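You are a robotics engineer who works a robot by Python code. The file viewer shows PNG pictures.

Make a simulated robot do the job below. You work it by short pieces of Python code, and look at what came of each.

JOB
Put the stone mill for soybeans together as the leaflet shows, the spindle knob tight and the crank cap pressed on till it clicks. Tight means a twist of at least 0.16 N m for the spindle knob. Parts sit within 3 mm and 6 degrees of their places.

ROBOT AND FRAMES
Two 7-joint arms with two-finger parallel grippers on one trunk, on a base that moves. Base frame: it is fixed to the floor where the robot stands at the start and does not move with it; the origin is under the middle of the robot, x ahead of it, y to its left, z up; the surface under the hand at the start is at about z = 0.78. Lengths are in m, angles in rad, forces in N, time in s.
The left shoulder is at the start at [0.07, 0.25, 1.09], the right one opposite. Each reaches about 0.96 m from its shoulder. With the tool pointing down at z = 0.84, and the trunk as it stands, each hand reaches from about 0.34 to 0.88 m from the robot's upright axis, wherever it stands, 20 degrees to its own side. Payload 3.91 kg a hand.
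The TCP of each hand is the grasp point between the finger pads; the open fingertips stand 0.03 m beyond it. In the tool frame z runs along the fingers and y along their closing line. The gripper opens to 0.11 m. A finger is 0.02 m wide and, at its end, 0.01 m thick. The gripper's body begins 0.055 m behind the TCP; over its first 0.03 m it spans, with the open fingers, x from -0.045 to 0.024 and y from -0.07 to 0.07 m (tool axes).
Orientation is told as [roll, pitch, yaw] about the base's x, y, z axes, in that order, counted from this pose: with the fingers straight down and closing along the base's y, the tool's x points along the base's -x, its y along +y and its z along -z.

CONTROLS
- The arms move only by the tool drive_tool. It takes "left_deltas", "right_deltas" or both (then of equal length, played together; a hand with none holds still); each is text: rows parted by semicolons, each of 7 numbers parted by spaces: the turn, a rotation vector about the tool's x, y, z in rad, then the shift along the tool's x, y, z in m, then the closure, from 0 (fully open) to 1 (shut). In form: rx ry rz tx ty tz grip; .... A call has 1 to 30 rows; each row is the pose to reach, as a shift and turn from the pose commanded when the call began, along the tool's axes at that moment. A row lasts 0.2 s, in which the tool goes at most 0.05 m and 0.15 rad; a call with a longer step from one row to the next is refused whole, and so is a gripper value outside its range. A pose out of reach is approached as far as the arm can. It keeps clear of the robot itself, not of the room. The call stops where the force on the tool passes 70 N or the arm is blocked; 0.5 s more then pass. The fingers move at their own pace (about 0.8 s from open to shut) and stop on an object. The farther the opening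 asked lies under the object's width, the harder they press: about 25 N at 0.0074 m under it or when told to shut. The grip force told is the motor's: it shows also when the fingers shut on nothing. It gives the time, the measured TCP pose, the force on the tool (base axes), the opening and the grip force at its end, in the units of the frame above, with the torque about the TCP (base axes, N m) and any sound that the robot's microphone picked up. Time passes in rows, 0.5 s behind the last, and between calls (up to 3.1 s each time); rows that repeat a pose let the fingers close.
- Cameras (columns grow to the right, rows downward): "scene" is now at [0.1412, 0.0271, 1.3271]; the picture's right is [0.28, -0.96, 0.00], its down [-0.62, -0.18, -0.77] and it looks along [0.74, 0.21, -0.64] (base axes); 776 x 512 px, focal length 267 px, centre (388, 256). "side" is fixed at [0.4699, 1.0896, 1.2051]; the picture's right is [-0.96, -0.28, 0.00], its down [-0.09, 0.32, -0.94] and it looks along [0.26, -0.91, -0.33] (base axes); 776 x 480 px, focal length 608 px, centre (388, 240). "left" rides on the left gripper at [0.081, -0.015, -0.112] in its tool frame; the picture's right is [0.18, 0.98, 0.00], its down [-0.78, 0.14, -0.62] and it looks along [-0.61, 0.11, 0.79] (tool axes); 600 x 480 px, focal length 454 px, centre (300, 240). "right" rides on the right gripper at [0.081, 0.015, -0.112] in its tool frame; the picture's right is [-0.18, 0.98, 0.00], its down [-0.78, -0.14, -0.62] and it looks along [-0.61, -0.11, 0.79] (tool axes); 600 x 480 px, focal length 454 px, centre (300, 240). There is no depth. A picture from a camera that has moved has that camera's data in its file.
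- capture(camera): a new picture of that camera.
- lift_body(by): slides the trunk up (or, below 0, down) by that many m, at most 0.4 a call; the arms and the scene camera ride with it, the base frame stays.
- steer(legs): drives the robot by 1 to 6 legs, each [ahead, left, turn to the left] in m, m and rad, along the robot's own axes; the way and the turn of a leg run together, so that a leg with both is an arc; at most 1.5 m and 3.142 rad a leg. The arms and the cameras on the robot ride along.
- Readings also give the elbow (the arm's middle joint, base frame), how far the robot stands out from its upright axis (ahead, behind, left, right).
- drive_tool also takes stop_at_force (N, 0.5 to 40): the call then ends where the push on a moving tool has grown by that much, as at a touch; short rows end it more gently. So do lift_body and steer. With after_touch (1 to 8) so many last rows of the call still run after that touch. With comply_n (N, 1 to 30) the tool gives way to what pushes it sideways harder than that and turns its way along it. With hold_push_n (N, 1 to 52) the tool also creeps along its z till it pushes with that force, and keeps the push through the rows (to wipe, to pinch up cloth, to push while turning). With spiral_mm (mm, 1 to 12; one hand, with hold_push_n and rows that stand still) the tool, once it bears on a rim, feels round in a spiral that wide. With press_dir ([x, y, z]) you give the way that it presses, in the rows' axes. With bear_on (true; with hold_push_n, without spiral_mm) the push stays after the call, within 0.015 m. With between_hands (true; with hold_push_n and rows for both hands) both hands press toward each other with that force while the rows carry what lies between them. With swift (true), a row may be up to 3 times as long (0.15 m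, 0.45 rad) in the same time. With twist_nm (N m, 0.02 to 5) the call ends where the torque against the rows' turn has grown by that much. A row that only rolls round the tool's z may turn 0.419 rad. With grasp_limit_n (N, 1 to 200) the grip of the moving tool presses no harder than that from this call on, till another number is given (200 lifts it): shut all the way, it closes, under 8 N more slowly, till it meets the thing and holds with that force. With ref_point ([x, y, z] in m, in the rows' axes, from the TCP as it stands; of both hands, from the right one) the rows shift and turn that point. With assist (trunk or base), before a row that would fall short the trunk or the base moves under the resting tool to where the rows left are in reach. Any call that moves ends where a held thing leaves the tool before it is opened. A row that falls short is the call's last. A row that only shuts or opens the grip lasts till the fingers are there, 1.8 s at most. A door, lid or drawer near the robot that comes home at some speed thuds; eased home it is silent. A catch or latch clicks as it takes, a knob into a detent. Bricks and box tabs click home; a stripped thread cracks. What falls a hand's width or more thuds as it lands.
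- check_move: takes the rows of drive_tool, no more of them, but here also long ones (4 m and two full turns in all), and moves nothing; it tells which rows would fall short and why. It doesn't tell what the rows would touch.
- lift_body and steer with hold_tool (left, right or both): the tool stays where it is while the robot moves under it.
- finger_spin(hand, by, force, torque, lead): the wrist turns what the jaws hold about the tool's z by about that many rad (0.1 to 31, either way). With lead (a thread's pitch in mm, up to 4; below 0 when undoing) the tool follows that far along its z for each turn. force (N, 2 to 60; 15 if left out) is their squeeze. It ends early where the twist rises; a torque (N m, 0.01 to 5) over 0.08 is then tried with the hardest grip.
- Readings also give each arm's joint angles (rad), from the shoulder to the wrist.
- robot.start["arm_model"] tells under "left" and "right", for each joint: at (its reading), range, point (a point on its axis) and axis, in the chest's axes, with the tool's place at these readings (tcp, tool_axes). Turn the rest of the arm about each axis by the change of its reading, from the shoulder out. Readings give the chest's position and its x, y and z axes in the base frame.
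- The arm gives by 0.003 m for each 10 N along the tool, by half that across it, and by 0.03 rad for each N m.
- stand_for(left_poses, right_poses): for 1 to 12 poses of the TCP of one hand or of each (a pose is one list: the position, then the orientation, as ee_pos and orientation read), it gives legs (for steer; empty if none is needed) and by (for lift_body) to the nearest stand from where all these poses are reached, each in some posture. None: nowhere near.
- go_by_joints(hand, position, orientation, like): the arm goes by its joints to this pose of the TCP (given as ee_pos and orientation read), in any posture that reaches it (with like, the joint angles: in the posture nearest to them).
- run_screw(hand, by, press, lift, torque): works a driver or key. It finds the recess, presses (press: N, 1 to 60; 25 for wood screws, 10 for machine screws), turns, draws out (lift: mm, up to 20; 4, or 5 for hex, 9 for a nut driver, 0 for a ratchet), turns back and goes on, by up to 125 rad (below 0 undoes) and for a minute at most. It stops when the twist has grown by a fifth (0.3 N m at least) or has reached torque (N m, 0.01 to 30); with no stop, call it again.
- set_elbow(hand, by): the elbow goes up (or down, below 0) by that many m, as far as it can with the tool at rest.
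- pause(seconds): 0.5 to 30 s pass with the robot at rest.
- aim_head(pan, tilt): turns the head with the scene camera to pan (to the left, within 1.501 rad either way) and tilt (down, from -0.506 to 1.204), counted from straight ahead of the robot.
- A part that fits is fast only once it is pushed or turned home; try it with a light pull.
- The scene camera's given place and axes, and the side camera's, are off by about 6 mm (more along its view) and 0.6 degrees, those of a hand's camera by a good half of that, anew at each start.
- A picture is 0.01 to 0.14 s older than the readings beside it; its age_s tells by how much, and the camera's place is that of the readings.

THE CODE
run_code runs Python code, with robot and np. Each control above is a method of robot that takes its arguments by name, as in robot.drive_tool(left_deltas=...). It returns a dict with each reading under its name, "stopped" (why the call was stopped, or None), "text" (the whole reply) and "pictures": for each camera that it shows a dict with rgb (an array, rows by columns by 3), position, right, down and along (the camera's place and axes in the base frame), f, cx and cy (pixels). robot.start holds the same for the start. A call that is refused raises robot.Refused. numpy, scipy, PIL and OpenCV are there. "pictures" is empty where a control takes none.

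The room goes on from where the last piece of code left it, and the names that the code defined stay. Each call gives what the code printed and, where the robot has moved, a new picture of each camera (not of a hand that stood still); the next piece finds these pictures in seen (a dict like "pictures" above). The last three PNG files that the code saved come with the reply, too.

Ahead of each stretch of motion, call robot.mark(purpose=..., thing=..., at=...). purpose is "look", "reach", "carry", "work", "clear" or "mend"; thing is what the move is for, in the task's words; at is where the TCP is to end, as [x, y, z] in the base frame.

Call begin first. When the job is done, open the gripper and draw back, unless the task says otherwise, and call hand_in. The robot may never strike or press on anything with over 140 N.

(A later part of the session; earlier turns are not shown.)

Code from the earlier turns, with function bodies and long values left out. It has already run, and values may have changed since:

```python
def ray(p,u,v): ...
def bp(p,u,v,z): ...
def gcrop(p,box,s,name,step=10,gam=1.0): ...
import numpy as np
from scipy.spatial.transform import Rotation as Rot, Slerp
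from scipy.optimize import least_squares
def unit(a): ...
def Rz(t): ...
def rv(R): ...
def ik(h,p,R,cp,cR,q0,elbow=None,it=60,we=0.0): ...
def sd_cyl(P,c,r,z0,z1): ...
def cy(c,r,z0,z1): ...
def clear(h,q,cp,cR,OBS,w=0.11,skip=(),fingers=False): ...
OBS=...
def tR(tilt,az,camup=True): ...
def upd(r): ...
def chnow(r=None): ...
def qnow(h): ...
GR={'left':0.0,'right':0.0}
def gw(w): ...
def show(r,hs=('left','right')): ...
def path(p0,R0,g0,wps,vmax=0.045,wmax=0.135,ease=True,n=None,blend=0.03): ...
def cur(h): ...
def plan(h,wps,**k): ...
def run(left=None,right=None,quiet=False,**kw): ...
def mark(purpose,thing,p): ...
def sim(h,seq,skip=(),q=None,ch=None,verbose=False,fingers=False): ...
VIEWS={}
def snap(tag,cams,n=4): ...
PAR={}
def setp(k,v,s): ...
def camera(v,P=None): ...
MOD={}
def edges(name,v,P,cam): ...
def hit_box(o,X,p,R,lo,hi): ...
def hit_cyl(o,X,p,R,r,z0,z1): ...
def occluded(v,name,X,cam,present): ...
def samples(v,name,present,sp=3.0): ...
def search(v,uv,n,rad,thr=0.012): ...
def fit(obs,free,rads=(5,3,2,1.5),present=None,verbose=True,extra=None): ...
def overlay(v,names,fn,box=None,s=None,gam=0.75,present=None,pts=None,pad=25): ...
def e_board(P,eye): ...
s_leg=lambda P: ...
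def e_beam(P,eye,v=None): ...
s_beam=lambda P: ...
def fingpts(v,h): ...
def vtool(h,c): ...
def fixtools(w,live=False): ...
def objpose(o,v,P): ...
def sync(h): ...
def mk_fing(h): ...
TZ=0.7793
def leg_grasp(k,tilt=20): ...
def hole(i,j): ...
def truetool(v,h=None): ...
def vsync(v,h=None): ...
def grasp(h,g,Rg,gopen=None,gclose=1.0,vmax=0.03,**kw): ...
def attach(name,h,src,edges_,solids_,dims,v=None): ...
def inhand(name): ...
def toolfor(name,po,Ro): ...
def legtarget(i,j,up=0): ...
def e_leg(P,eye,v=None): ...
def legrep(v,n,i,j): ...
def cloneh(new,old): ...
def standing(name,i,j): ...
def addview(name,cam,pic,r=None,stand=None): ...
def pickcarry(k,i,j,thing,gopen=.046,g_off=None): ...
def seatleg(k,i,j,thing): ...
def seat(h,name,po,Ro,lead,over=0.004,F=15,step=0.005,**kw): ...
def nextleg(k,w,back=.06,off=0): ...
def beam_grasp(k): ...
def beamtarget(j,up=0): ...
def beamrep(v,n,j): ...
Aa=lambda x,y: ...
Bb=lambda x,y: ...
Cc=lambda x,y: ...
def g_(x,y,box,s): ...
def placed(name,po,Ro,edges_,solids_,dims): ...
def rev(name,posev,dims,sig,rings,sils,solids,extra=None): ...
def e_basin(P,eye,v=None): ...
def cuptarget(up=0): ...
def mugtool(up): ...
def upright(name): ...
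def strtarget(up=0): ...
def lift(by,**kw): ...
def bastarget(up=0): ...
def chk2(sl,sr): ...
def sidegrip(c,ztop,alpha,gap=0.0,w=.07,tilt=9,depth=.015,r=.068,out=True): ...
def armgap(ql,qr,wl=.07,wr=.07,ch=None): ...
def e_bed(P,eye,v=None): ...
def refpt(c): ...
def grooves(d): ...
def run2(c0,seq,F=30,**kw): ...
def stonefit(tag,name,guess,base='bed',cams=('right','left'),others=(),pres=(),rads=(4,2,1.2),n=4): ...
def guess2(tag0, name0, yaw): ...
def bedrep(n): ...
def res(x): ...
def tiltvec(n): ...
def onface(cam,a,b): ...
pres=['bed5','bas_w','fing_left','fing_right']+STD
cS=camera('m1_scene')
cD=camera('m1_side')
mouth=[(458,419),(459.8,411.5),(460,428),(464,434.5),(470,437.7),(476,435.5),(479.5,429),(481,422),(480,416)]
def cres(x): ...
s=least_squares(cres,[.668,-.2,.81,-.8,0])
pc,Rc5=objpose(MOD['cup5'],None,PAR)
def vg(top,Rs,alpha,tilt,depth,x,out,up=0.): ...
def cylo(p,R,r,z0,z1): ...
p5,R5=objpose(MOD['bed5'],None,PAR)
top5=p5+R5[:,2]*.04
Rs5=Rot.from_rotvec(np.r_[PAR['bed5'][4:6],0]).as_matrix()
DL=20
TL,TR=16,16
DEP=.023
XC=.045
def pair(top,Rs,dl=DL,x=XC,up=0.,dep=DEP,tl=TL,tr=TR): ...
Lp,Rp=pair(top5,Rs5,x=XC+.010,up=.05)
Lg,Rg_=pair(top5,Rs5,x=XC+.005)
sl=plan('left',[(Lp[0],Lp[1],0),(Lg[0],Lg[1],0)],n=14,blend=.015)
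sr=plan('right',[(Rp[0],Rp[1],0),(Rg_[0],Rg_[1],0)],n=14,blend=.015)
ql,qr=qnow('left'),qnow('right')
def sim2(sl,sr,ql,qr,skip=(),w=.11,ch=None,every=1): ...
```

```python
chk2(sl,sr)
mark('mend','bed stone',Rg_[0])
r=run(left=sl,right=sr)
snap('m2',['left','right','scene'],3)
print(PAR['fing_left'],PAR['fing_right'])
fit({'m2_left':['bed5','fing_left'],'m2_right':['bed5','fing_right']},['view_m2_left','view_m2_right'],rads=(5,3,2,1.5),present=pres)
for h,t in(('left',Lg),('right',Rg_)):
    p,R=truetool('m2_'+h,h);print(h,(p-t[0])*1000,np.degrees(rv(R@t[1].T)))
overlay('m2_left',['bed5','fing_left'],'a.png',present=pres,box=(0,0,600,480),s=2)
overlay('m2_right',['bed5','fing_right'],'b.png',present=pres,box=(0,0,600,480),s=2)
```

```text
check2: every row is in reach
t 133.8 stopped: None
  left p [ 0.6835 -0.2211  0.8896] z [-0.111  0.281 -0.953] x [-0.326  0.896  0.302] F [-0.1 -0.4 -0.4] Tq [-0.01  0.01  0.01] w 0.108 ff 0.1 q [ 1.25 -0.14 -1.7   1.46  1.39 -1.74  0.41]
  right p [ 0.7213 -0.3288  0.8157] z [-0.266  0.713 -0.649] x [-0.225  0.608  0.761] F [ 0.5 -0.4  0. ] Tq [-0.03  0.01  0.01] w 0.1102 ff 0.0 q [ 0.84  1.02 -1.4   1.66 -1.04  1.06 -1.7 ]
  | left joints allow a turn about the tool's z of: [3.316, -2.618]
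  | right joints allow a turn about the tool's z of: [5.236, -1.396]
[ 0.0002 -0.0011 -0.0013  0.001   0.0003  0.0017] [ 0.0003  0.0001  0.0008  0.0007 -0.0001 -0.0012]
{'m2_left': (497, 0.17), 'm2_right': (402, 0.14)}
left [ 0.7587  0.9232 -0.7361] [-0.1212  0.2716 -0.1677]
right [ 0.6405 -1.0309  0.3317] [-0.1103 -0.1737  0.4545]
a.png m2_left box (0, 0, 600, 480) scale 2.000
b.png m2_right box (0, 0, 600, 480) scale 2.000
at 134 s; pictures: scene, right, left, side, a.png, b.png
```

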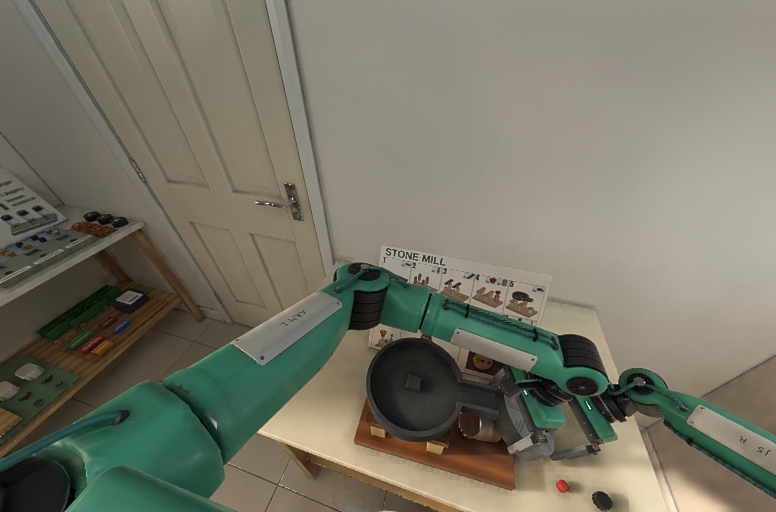

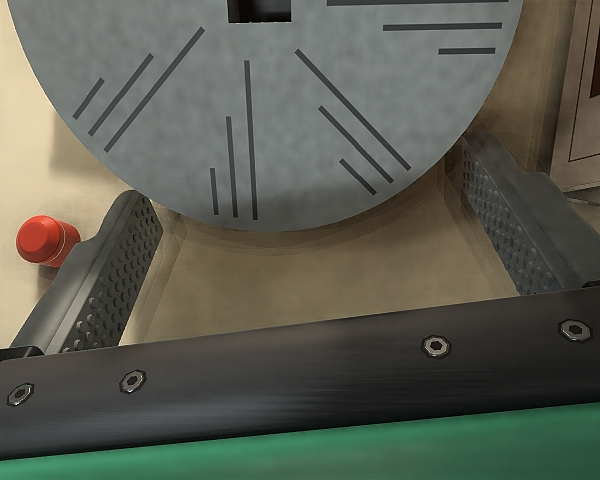

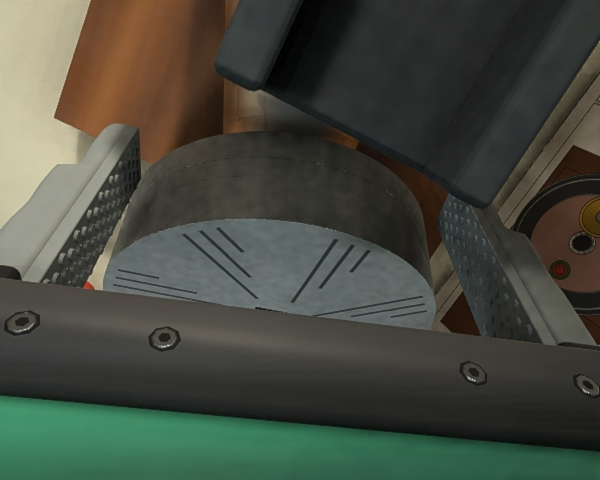

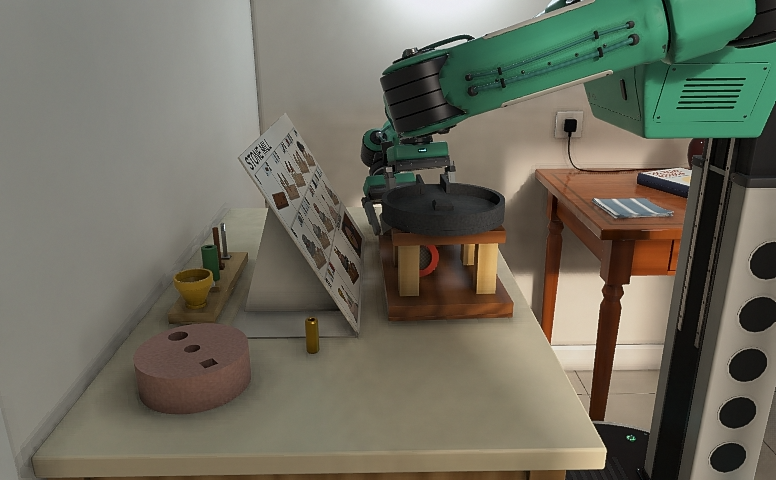

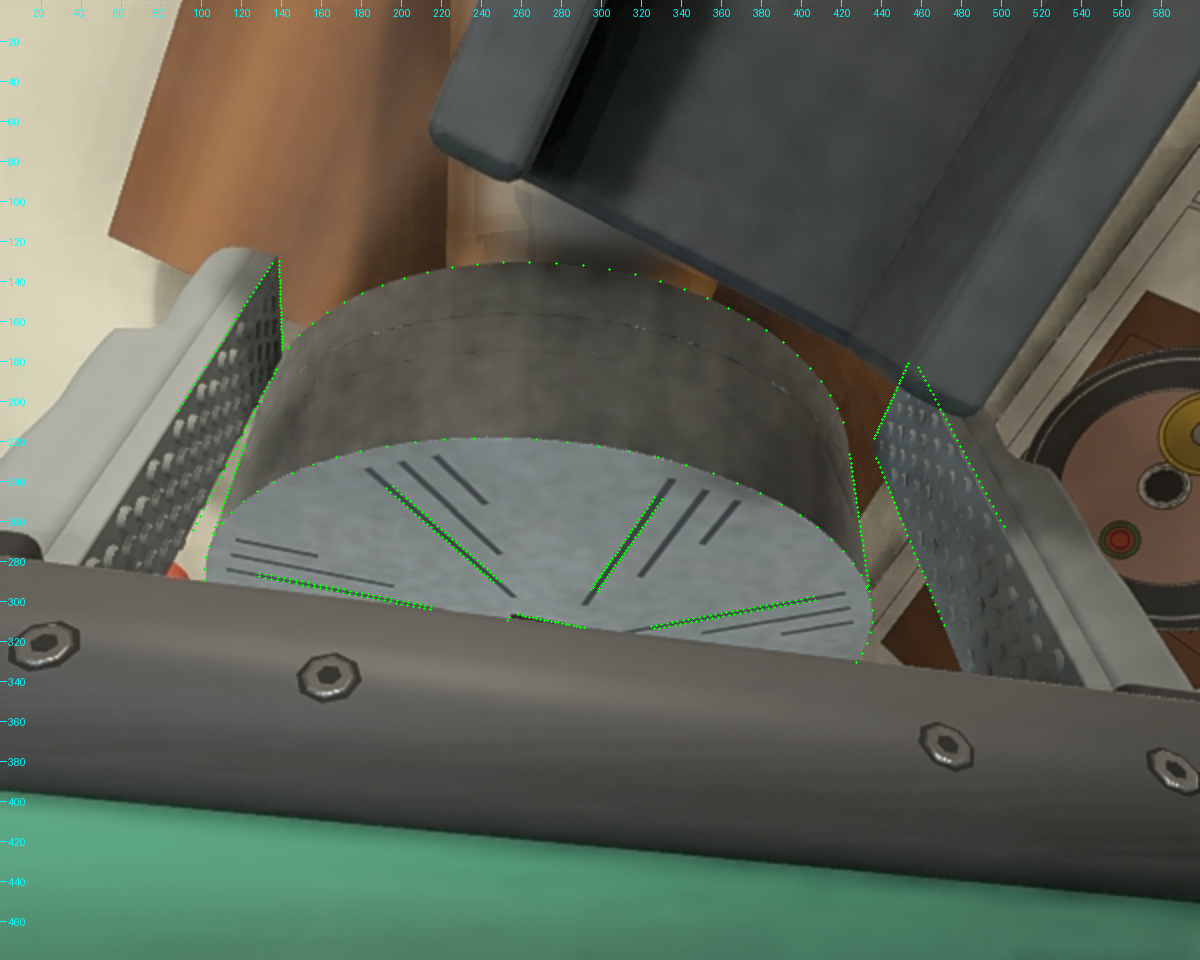

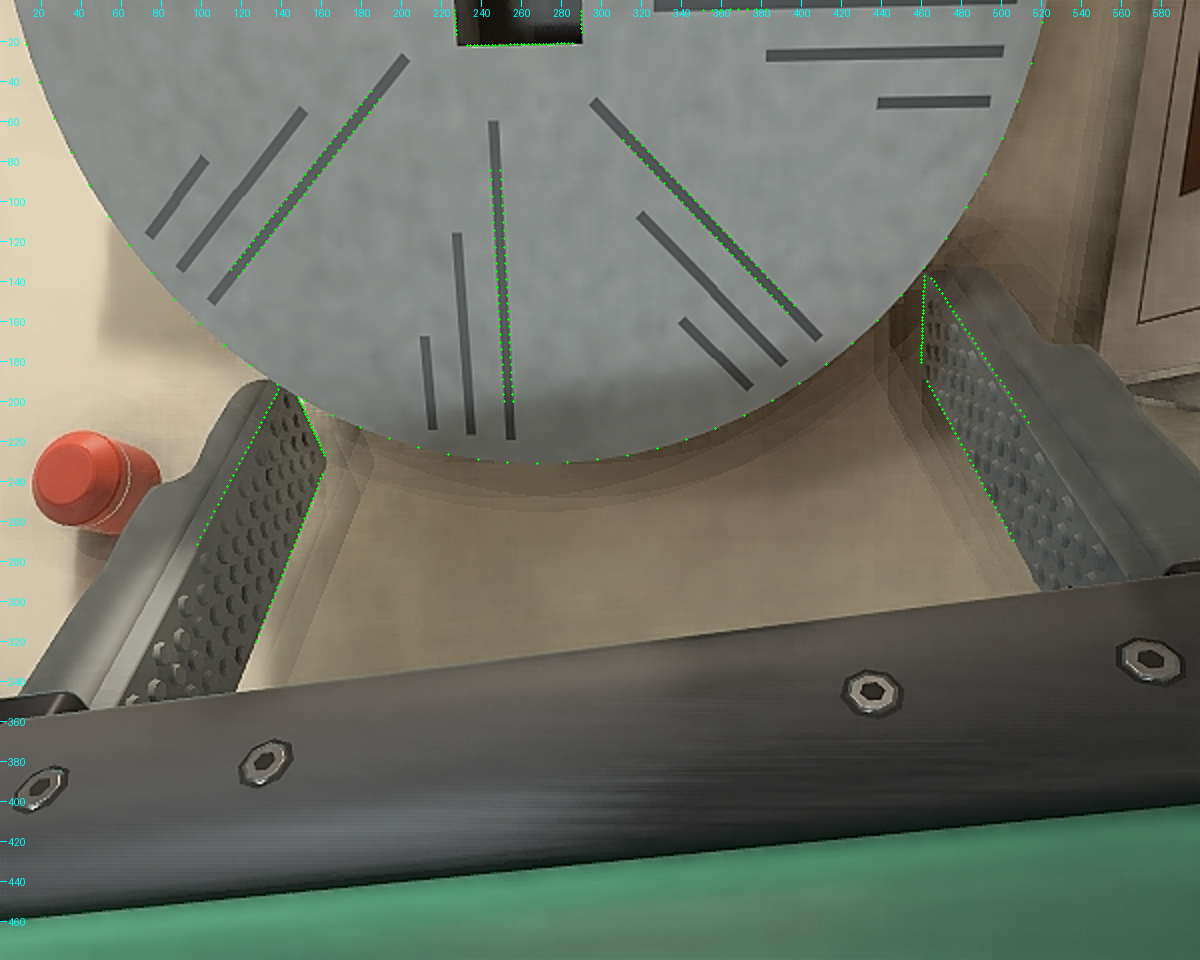

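```python
vsync('m2_left');vsync('m2_right')
Lc_,Rc_=pair(top5,Rs5,x=.0435)
g=gw(.08);print(g)
sl=[(Lc_[0],Lc_[1],0)]*2+[(Lc_[0],Lc_[1],g)]*4;sr=[(Rc_[0],Rc_[1],0)]*2+[(Rc_[0],Rc_[1],g)]*4
r=run(left=sl,right=sr,grasp_limit_n=200)
print(r['text'])
```

```text
vsync left [ 0.7587  0.9232 -0.7361] [-0.0021  0.0047 -0.0029]
vsync right [ 0.6405 -1.0309  0.3317] [-0.0019 -0.003   0.0079]
0.2727272727272727
t 135.7 stopped: None
  left p [ 0.6841 -0.2227  0.8885] z [-0.113  0.309 -0.944] x [-0.318  0.889  0.329] F [-8.6 17.2 11.3] Tq [ 0.55  0.39 -0.2 ] w 0.0863 ff 14.6 q [ 1.26 -0.15 -1.7   1.43  1.4  -1.76  0.4 ]
  right p [ 0.7212 -0.3308  0.8148] z [-0.252  0.697 -0.671] x [-0.219  0.634  0.741] F [  7.9 -18.8 -14.1] Tq [-0.62 -0.23  0.11] w 0.0857 ff 14.3 q [ 0.85  1.03 -1.41  1.67 -1.07  1.04 -1.66]
  | left joints allow a turn about the tool's z of: [3.316, -2.618]
  | right joints allow a turn about the tool's z of: [5.236, -1.396]
time: 135.7
left_ee_pos: [0.7193, -0.0148, 0.8885]
left_orientation: [-0.002, 0.335, -0.933]
left_force: [-13.2, 14.0, 11.3]
left_mean force: [-8.91, 10.6, 8.17]
left_torque: [0.41, 0.53, -0.2]
left_grip_width: 0.0863
left_finger_force: 14.6
left_joint angles: [1.257, -0.154, -1.7, 1.431, 1.398, -1.761, 0.401]
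left_elbow: [0.6437, 0.2905, 1.12]
right_ee_pos: [0.7861, -0.1076, 0.8148]
right_orientation: [-0.01, 0.835, -0.944]
right_force: [13.0, -15.7, -14.1]
right_mean force: [9.11, -11.35, -8.98]
right_torque: [-0.53, -0.4, 0.11]
right_grip_width: 0.0857
right_finger_force: 14.3
right_joint angles: [0.85, 1.033, -1.408, 1.672, -1.068, 1.038, -1.658]
right_elbow: [0.6691, -0.4872, 1.1005]
left joints allow a turn about the tool's z of: [3.316, -2.618]
right joints allow a turn about the tool's z of: [5.236, -1.396]
trunk travel left (down, up): [-0.681, 0.259]
robot x, y, heading: [0.2721, -0.0039, 0.295]
stands out: [0.563, 0.29, 0.315, 0.662]
chest position: [0.2749, -0.0049, 1.2455]
chest axes: [[0.9565, 0.2916, -0.0037], [-0.2916, 0.9565, 0.0023], [0.0042, -0.0011, 1.0]]
head pan, tilt: [0.283, 0.695]
at 136 s; pictures: scene, right, left, side
```

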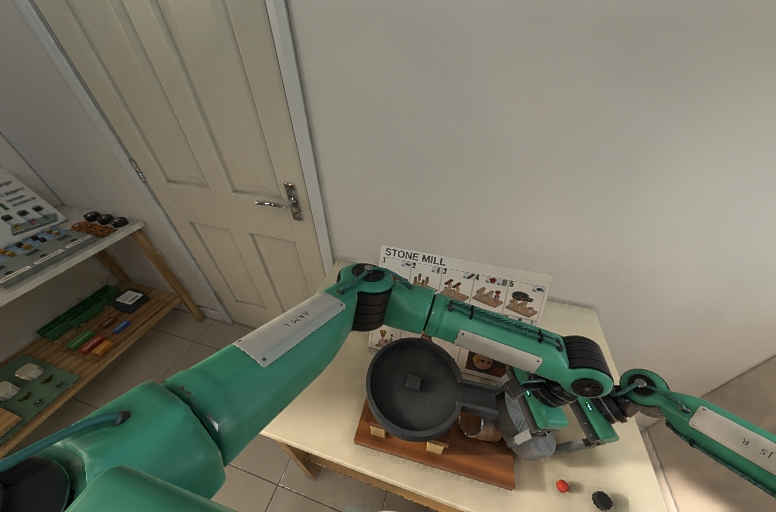

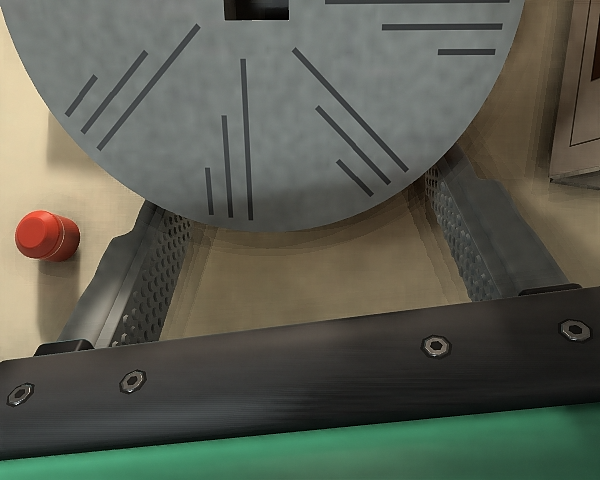

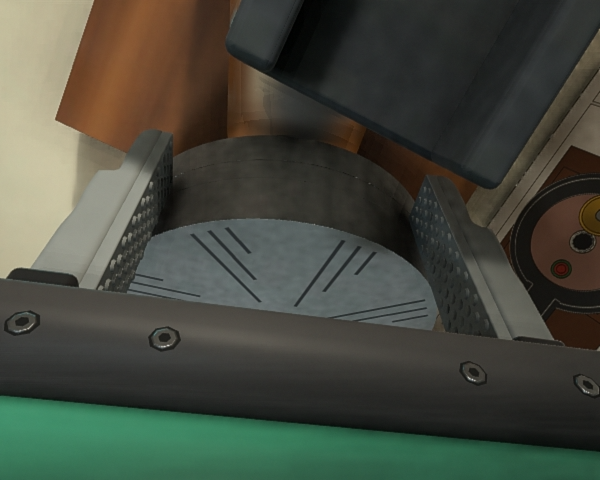

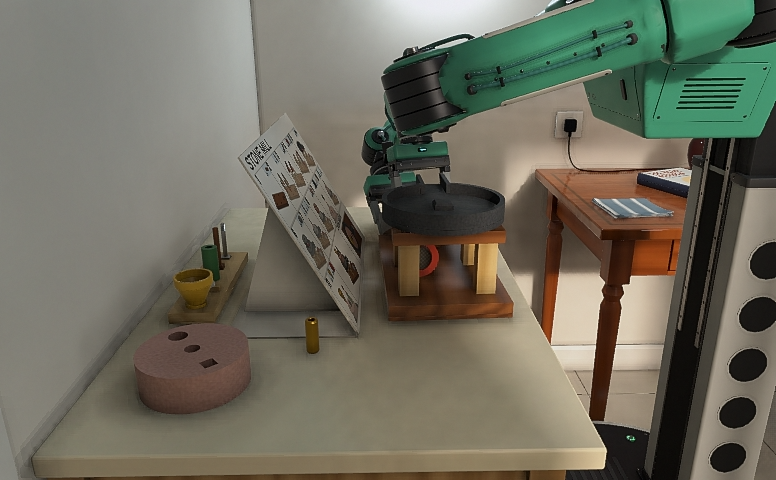

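```python
r=upd(robot.pause(seconds=0.5));show(r)
snap('m3',['left','right'],3)
setp('bed6',PAR['bed5'],[.004]*3+[.03]*3);MOD['bed6']=dict(MOD['bed'],pose='bed6');pres6=['bed6']+pres[1:]
fit({'m3_left':['bed6','fing_left'],'m3_right':['bed6','fing_right']},['view_m3_left','view_m3_right'],rads=(5,3,2,1.5),present=pres6)
def contacts(tag,name):
    po,Ro=objpose(MOD[name],None,PAR)
    for h in('left','right'):
        p,R=truetool(tag+'_'+h,h);w=VIEWS[tag+'_'+h]['tools'][h][2];sx=-.01 if h=='left' else .01
        for s_ in(-1,1):
            q=Ro.T@(p+R@[sx,s_*w/2,.03]-po);print(h,s_,'r %.4f z %.4f ang %.1f'%(np.hypot(*q[:2]),q[2],np.degrees(np.arctan2(q[1],q[0]))),'w %.4f'%w,'tilt %.1f'%np.degrees(np.arccos(-R[:,2]@Ro[:,2])))
contacts('m3','bed6')
overlay('m3_left',['bed6','fing_left'],'a.png',present=pres6,box=(100,110,500,330),s=3.5)
```

```text
t 138.3 stopped: None
  left p [ 0.6841 -0.2227  0.8885] z [-0.113  0.309 -0.944] x [-0.318  0.889  0.329] F [-8.3 18.3 11. ] Tq [ 0.52  0.38 -0.25] w 0.0863 ff 15.1 q [ 1.25 -0.15 -1.7   1.43  1.4  -1.76  0.4 ]
  right p [ 0.7212 -0.331   0.8148] z [-0.252  0.697 -0.671] x [-0.219  0.634  0.741] F [  8.2 -19.2 -13.8] Tq [-0.64 -0.22  0.12] w 0.0857 ff 13.9 q [ 0.85  1.03 -1.41  1.67 -1.07  1.04 -1.66]
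{'m3_left': (228, 0.26), 'm3_right': (267, 0.43)}
left -1 r 0.0655 z 0.0183 ang 142.0 w 0.0863 tilt 14.5
left 1 r 0.0630 z 0.0184 ang 57.6 w 0.0863 tilt 14.5
right -1 r 0.0675 z 0.0147 ang -120.5 w 0.0857 tilt 14.1
right 1 r 0.0682 z 0.0149 ang -42.2 w 0.0857 tilt 14.1
a.png m3_left box (100, 110, 500, 330) scale 3.500
at 140 s; pictures: scene, side, a.png
```

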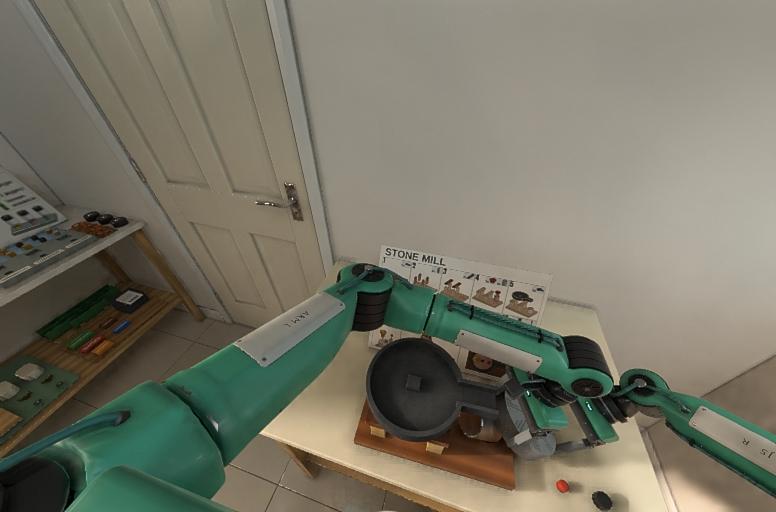

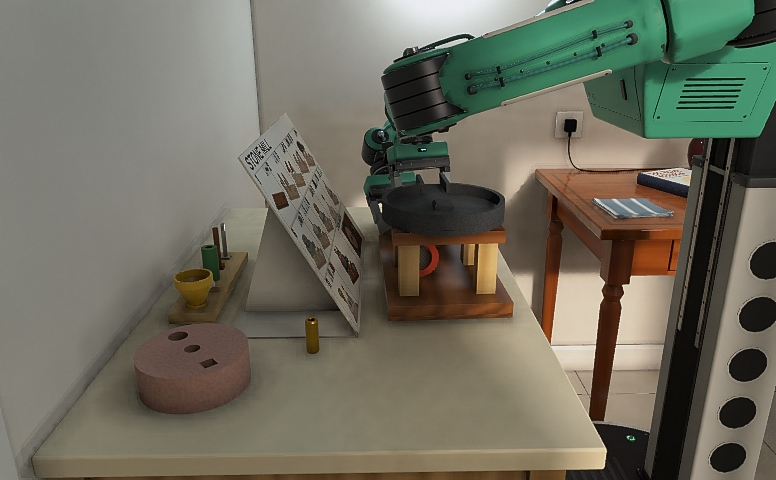

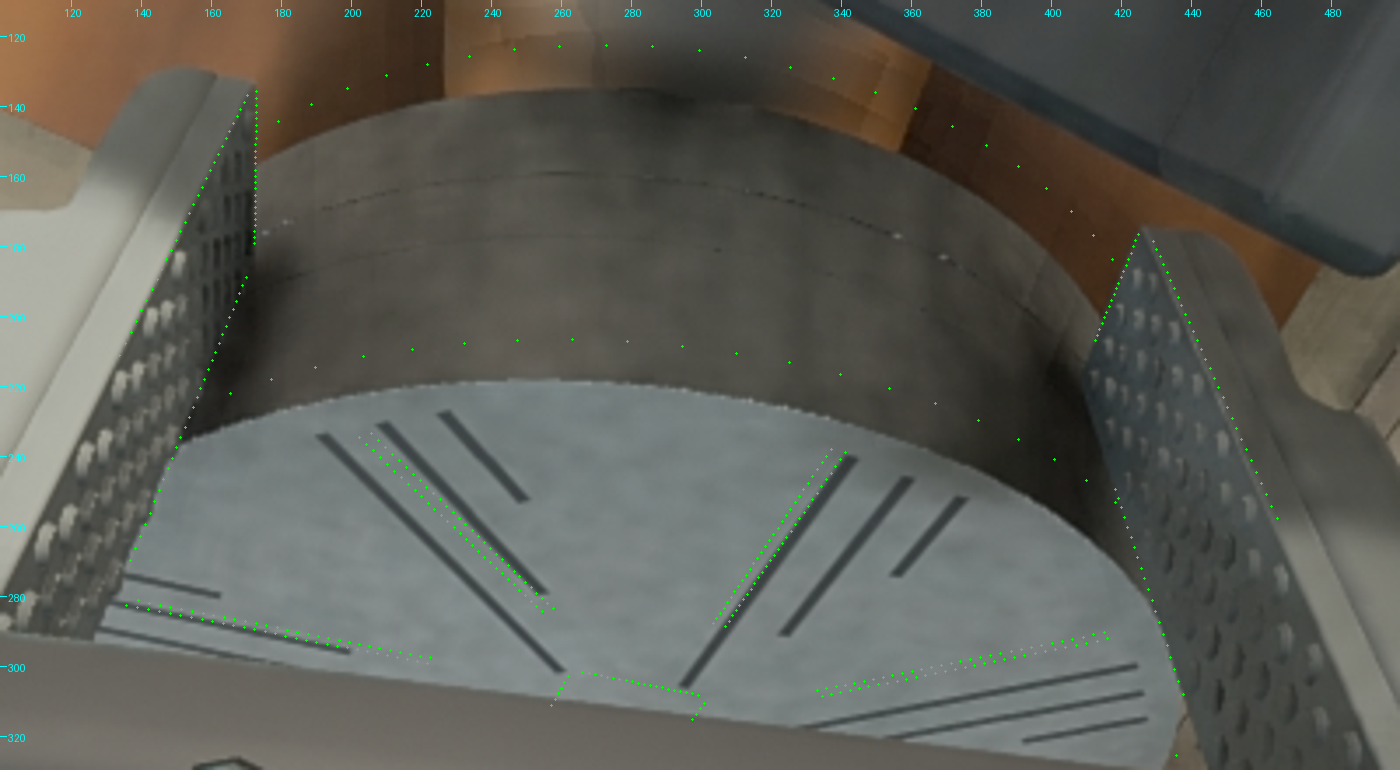

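```python
print({h:VIEWS['m1_'+h]['tools'][h][2] for h in('left','right')})
for h in('left','right'): PAR['view_m3_'+h][:]=0
fit({'m3_left':['bed6'],'m3_right':['bed6']},['view_m3_left','view_m3_right'],rads=(18,12,8,5,3,2,1.5),present=pres6)
print(PAR['view_m3_left'],PAR['view_m3_right'])
contacts('m3','bed6')
overlay('m3_left',['bed6','fing_left'],'a.png',present=pres6,box=(100,110,500,330),s=3.)
ch=chnow()
for x,t in((.0505,14.5),(.037,12.6),(.0255,16),(.037,18.5),(.0255,22),(.037,20.5),(.0255,24)):
    L,Rr=pair(top5,Rs5,x=x,tl=t,tr=t)
    print(x,t,end=' ');sim2([L],[Rr],qnow('left'),qnow('right'),skip=('bed',))
```

```text
{'left': 0.0699, 'right': 0.0703}
{'m3_left': (258, 0.63), 'm3_right': (233, 0.79)}
[-0.0003 -0.0035 -0.0013  0.0017  0.0002 -0.0014] [ 0.0004 -0.0023  0.0019  0.0009  0.0025 -0.0061]
left -1 r 0.0677 z 0.0164 ang 139.7 w 0.0863 tilt 14.4
left 1 r 0.0660 z 0.0164 ang 59.4 w 0.0863 tilt 14.4
right -1 r 0.0669 z 0.0150 ang -120.3 w 0.0857 tilt 14.1
right 1 r 0.0681 z 0.0153 ang -41.4 w 0.0857 tilt 14.1
a.png m3_left box (100, 110, 500, 330) scale 3.000
0.0505 14.5 L (0.0258, 'basin', 'body', 0) R (0.0085, 'table', 'fing', 0) gap (0.038, 'body', 'cam', 0) ik 0.0001 [ 1.25 -0.15 -1.7   1.43  1.4  -1.76  0.39] [ 0.85  1.02 -1.41  1.66 -1.06  1.05 -1.66]
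0.037 12.6 L (0.0379, 'basin', 'body', 0) R (0.0108, 'board', 'fing', 0) gap (0.004, 'body', 'cam', 0) ik 0.0 [ 1.25 -0.2  -1.71  1.34  1.41 -1.77  0.36] [ 0.88  1.02 -1.42  1.72 -1.12  1.02 -1.59]
0.0255 16 L (0.0366, 'board', 'fing', 0) R (0.0077, 'board', 'fing', 0) gap (0.006, 'neck', 'cam', 0) ik 0.0 [ 1.24 -0.19 -1.71  1.35  1.37 -1.72  0.36] [ 0.86  1.02 -1.41  1.71 -1.06  1.03 -1.62]
0.037 18.5 L (0.0284, 'basin', 'body', 0) R (0.0108, 'board', 'fing', 0) gap (0.032, 'body', 'cam', 0) ik 0.0 [ 1.24 -0.14 -1.7   1.44  1.36 -1.7   0.39] [ 0.83  1.01 -1.39  1.65 -1.    1.06 -1.7 ]
0.0255 22 L (0.0321, 'basin', 'body', 0) R (0.0069, 'board', 'fing', 0) gap (0.029, 'body', 'cam', 0) ik 0.0 [ 1.23 -0.13 -1.69  1.44  1.32 -1.64  0.39] [ 0.81  1.   -1.37  1.65 -0.94  1.07 -1.74]
0.037 20.5 L (0.0252, 'basin', 'body', 0) R (0.0108, 'board', 'fing', 0) gap (0.042, 'body', 'cam', 0) ik 0.0 [ 1.24 -0.12 -1.69  1.47  1.34 -1.67  0.4 ] [ 0.82  1.   -1.38  1.63 -0.96  1.07 -1.74]
0.0255 24 L (0.029, 'basin', 'body', 0) R (0.0067, 'board', 'fing', 0) gap (0.039, 'body', 'cam', 0) ik 0.0 [ 1.23 -0.11 -1.69  1.47  1.31 -1.62  0.4 ] [ 0.8   1.   -1.36  1.63 -0.9   1.08 -1.77]
at 140 s; pictures: a.png
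```

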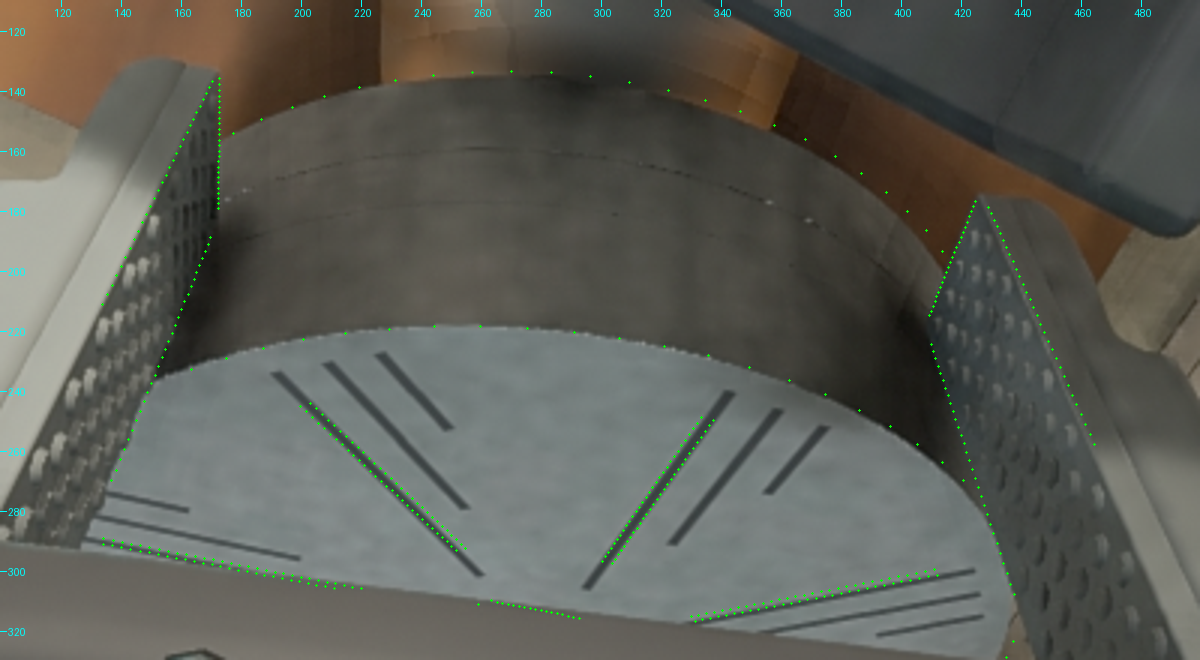

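```python
TL=TR=22
def pair(top,Rs,dl=DL,x=XC,up=0.,dep=DEP,tl=None,tr=None): return vg(top,Rs,90+dl,tl or TL,dep,x,True,up),vg(top,Rs,270+dl,tr or TR,dep,x,False,up)
sl=[];sr=[]
for x,t,g in((.0435,19,0),(.0425,22,0),(.038,22,0),(.034,22,0),(.030,22,0),(.0275,22,0),(.0275,22,0),(.0275,22,gw(.09)),(.0275,22,gw(.09))):
    L,Rr=pair(top5,Rs5,x=x,tl=t,tr=t,dep=.024);sl.append((L[0],L[1],g));sr.append((Rr[0],Rr[1],g))
print(chk2(sl,sr))
r=run(left=sl,right=sr)
```

```text
check2: every row is in reach
every row is in reach
t 144.3 stopped: None
  left p [ 0.6858 -0.2296  0.8843] z [-0.081  0.218 -0.973] x [-0.33   0.915  0.233] F [-11.2  23.7  17.9] Tq [ 0.64  0.47 -0.18] w 0.1095 ff 24.7 q [ 1.24 -0.13 -1.69  1.47  1.34 -1.68  0.4 ]
  right p [ 0.7176 -0.3212  0.8168] z [-0.271  0.753 -0.6  ] x [-0.195  0.568  0.8  ] F [ 12.1 -25.3 -16.3] Tq [-0.92 -0.35 -0.02] w 0.1098 ff 24.5 q [ 0.83  1.02 -1.4   1.65 -0.96  1.05 -1.73]
  | left joints allow a turn about the tool's z of: [3.316, -2.793]
  | right joints allow a turn about the tool's z of: [5.236, -1.396]
at 144 s; pictures: scene, right, left, side
```

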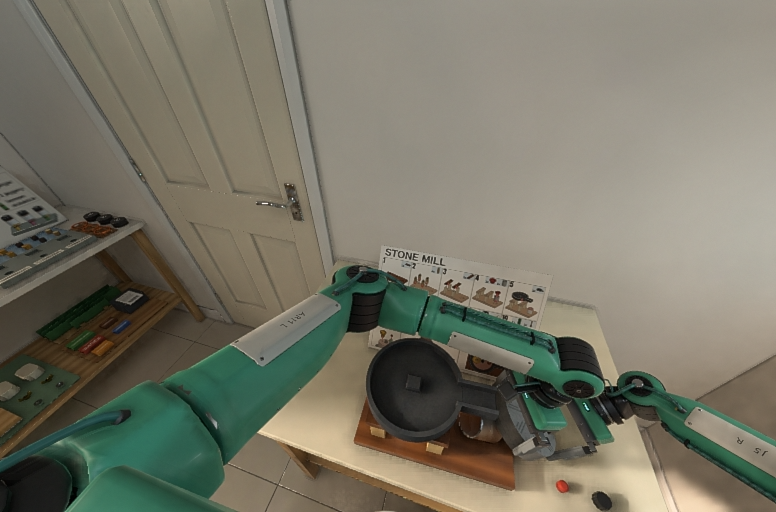

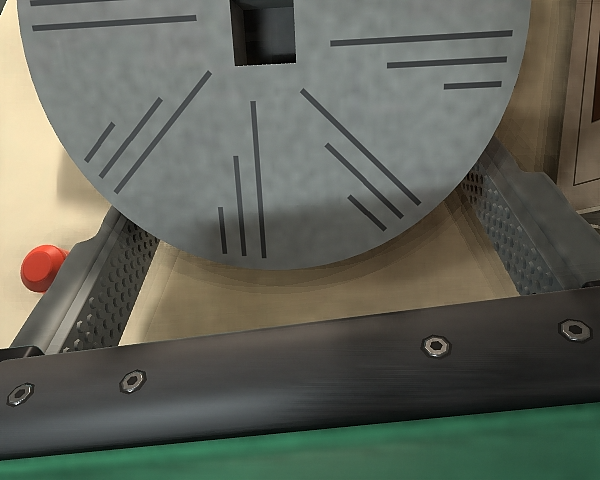

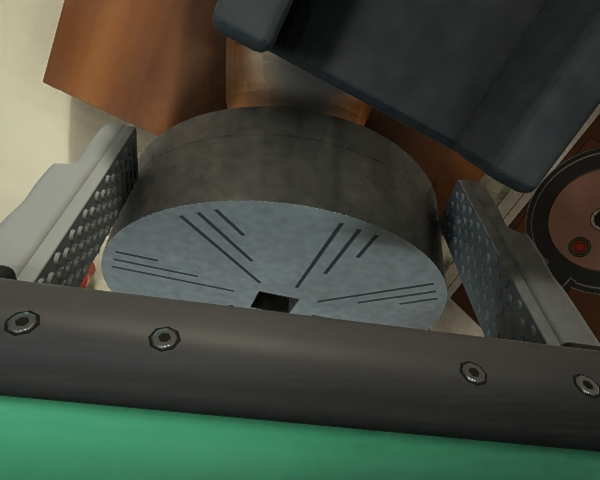

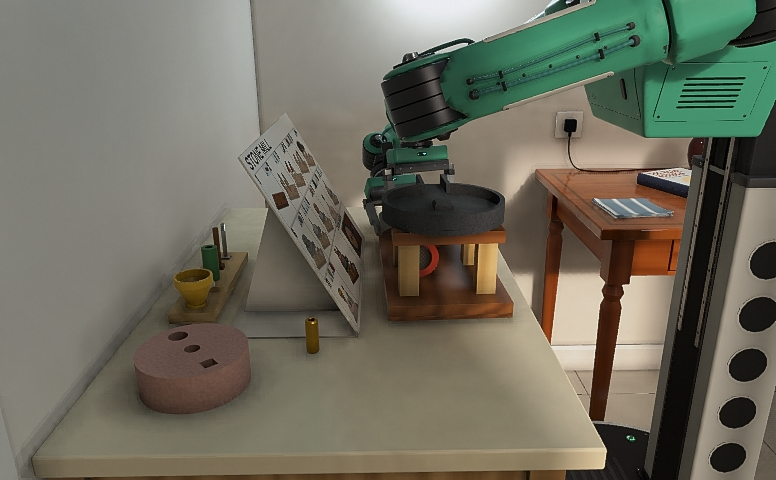

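```python
XS=.023;GS=gw(.09)
def stoneseq(poses,x=XS,g=GS,dep=.024,dl=DL):
    sl=[];sr=[]
    for i,(top,Rs) in enumerate(poses):
        L,Rr=pair(top,Rs,x=x[i] if np.ndim(x) else x,dep=dep,dl=dl);sl.append((L[0],L[1],g));sr.append((Rr[0],Rr[1],g))
    return sl,sr
sm=lambda s:np.clip(s,0,1)**2*(3-2*np.clip(s,0,1))
cT=np.array([.735,-.40,TZ+.009]);Rend=Rz(PAR['board'][3]-PAR['bed5'][3])
N=22;poses=[(top5,Rs5)]*2;xs=[.025,XS]
for i in range(1,N+1):
    s=i/N;a=sm((s-.1)/.9);b=sm((s-.25)/.7)
    Rs=Rot.from_rotvec(rv(Rend@Rs5.T)*b).as_matrix()@Rs5
    c_=p5+(cT-p5)*a;n_=Rs[:,2];low=.068*np.hypot(*n_[:2])
    c_[2]=max(TZ+low+.013*sm(s/.3)-.004*sm((s-.7)/.3),p5[2] if s<.1 else 0)
    poses.append((c_+n_*.04,Rs));xs.append(XS)
    ang=np.linspace(0,6.28,60);P_=c_+np.vstack([np.c_[r_*np.cos(ang),r_*np.sin(ang),0*ang] for r_ in(.068,.05,.03,.01)])@Rs.T
    print(i,c_,'tilt %.0f'%np.degrees(np.arccos(n_[2])),['%s %.4f'%(k,OBS[k](P_).min()) for k in('table','board','cup','cap')])
sl,sr=stoneseq(poses,xs)
sim2(sl,sr,qnow('left'),qnow('right'),skip=('bed',));chk2(sl,sr)
```

```text
1 [ 0.6929 -0.2521  0.8178] tilt 34 ['table 0.0001', 'board -0.0043', 'cup 0.0012', 'cap 0.0499']
2 [ 0.6929 -0.2521  0.8199] tilt 34 ['table 0.0022', 'board -0.0023', 'cup 0.0027', 'cap 0.0501']
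3 [ 0.6931 -0.2528  0.8227] tilt 34 ['table 0.0050', 'board -0.0015', 'cup 0.0053', 'cap 0.0500']
4 [ 0.6939 -0.2556  0.8256] tilt 34 ['table 0.0079', 'board 0.0012', 'cup 0.0093', 'cap 0.0489']
5 [ 0.6952 -0.2601  0.8281] tilt 34 ['table 0.0104', 'board 0.0059', 'cup 0.0143', 'cap 0.0469']
6 [ 0.697  -0.2664  0.8296] tilt 34 ['table 0.0120', 'board 0.0095', 'cup 0.0195', 'cap 0.0445']
7 [ 0.6991 -0.274   0.8292] tilt 33 ['table 0.0123', 'board 0.0134', 'cup 0.0233', 'cap 0.0414']
8 [ 0.7016 -0.2827  0.8277] tilt 31 ['table 0.0123', 'board 0.0173', 'cup 0.0264', 'cap 0.0383']
9 [ 0.7044 -0.2925  0.8256] tilt 29 ['table 0.0123', 'board 0.0208', 'cup 0.0289', 'cap 0.0358']
10 [ 0.7074 -0.3029  0.8229] tilt 27 ['table 0.0123', 'board 0.0237', 'cup 0.0316', 'cap 0.0344']
11 [ 0.7105 -0.3138  0.8198] tilt 24 ['table 0.0123', 'board 0.0256', 'cup 0.0372', 'cap 0.0336']
12 [ 0.7136 -0.3249  0.8164] tilt 21 ['table 0.0123', 'board 0.0262', 'cup 0.0454', 'cap 0.0333']
13 [ 0.7168 -0.3361  0.8128] tilt 18 ['table 0.0123', 'board 0.0263', 'cup 0.0554', 'cap 0.0334']
14 [ 0.7199 -0.3471  0.809 ] tilt 14 ['table 0.0123', 'board 0.0287', 'cup 0.0661', 'cap 0.0340']
15 [ 0.7229 -0.3576  0.8053] tilt 11 ['table 0.0123', 'board 0.0350', 'cup 0.0772', 'cap 0.0353']
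16 [ 0.7257 -0.3675  0.8018] tilt 8 ['table 0.0122', 'board 0.0432', 'cup 0.0882', 'cap 0.0376']
17 [ 0.7283 -0.3765  0.7981] tilt 5 ['table 0.0117', 'board 0.0517', 'cup 0.0987', 'cap 0.0410']
18 [ 0.7305 -0.3843  0.7947] tilt 3 ['table 0.0109', 'board 0.0594', 'cup 0.1082', 'cap 0.0446']
19 [ 0.7324 -0.3908  0.7917] tilt 1 ['table 0.0100', 'board 0.0659', 'cup 0.1162', 'cap 0.0486']
20 [ 0.7338 -0.3958  0.7896] tilt 0 ['table 0.0092', 'board 0.0708', 'cup 0.1222', 'cap 0.0516']
21 [ 0.7347 -0.3989  0.7885] tilt 0 ['table 0.0085', 'board 0.0739', 'cup 0.1257', 'cap 0.0535']
22 [ 0.735  -0.4     0.7883] tilt 0 ['table 0.0083', 'board 0.0750', 'cup 0.1268', 'cap 0.0542']
L (0.0098, 'basin', 'cam', 14) R (0.0045, 'board', 'fing', 1) gap (0.025, 'body', 'cam', 1) ik 0.0002 [ 1.09 -0.17 -1.66  1.29  1.05 -1.06  0.16] [ 1.01  1.18 -1.5   1.76 -1.48  1.04 -1.32]
check2: every row is in reach
at 144 s; pictures: scene, side
```

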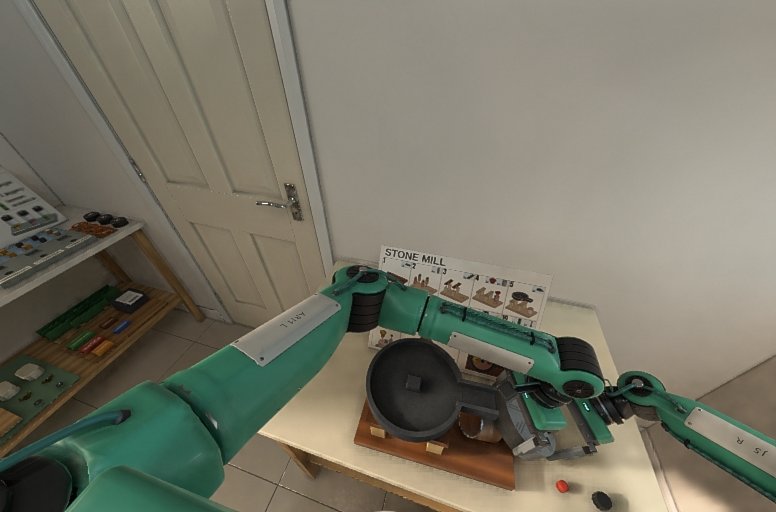

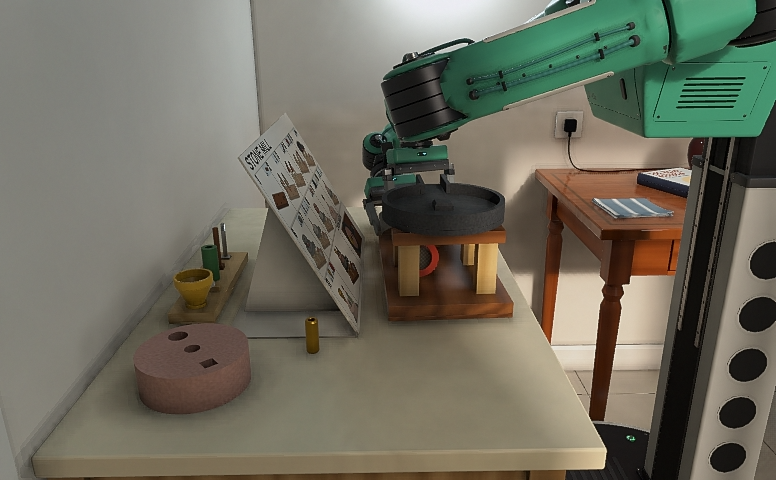

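```python
cT=np.array([.738,-.41,TZ+.009])
N=24;poses=[(top5,Rs5)]*2;xs=[.025,XS]
for i in range(1,N+1):
    s=i/N;a=sm((s-.1)/.8);b=sm((s-.35)/.65)
    Rs=Rot.from_rotvec(rv(Rend@Rs5.T)*b).as_matrix()@Rs5
    c_=p5+(cT-p5)*a;n_=Rs[:,2];low=.068*np.hypot(*n_[:2])
    c_[2]=max(TZ+low+.014*sm(s/.25)-.005*sm((s-.7)/.3),p5[2] if s<.1 else 0)
    poses.append((c_+n_*.04,Rs));xs.append(XS)
TL=TR=19;al,ar=stoneseq(poses,.037);TL=TR=22
sim2(al,ar,qnow('left'),qnow('right'),skip=('bed',))
sl,sr=stoneseq(poses,xs)
sim2(sl,sr,qnow('left'),qnow('right'),skip=('bed',))
mark('mend','bed stone',sr[-1][0])
r=run(left=sl[:10],right=sr[:10]) if False else None
print(len(sl))
```

```text
L (0.0178, 'table', 'fing', 25) R (0.0102, 'board', 'fing', 0) gap (0.035, 'body', 'cam', 0) ik 0.0002 [ 1.11 -0.19 -1.67  1.27  1.08 -1.1   0.16] [ 1.01  1.2  -1.49  1.74 -1.51  1.07 -1.33]
L (0.0168, 'table', 'fing', 25) R (0.0045, 'board', 'fing', 1) gap (0.025, 'body', 'cam', 1) ik 0.0002 [ 1.09 -0.2  -1.67  1.25  1.07 -1.05  0.15] [ 0.99  1.19 -1.48  1.74 -1.47  1.05 -1.35]
26
at 144 s; pictures: none, as the robot has not moved
```

```python
r=run(left=sl,right=sr)
print([l for l in r['text'].split('\n') if 'sound' in l.lower() or 'stopp' in l.lower()])
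```

```text
t 145.4 stopped: stopped in row 4 (right hand): the force on the tool passed its limit at 72 N (the readings are from after the stop); the commanded pose is now the measured one
  left p [ 0.685  -0.2262  0.8861] z [-0.094  0.256 -0.962] x [-0.322  0.907  0.273] F [-5.6  9.5  9.5] Tq [0.33 0.03 0.07] w 0.1017 ff 21.2 q [ 1.24 -0.14 -1.69  1.45  1.36 -1.72  0.4 ]
  right p [ 0.717  -0.3237  0.8167] z [-0.261  0.744 -0.614] x [-0.19   0.585  0.789] F [  6.9 -13.9 -12.4] Tq [-0.52  0.01 -0.14] w 0.104 ff 23.0 q [ 0.83  1.03 -1.4   1.66 -0.98  1.04 -1.71]
  | left joints allow a turn about the tool's z of: [3.316, -2.618]
  | right joints allow a turn about the tool's z of: [5.236, -1.396]
  | stops so far: 1, the hardest at 72 N
  | stopped in row 4 (right hand): the force on the tool passed its limit at 72 N (the readings are from after the stop); the commanded pose is now the measured one
['stopped in row 4 (right hand): the force on the tool passed its limit at 72 N (the readings are from after the stop); the commanded pose is now the measured one']
at 145 s; hardest force stop 72 N; pictures: scene, right, left, side
```

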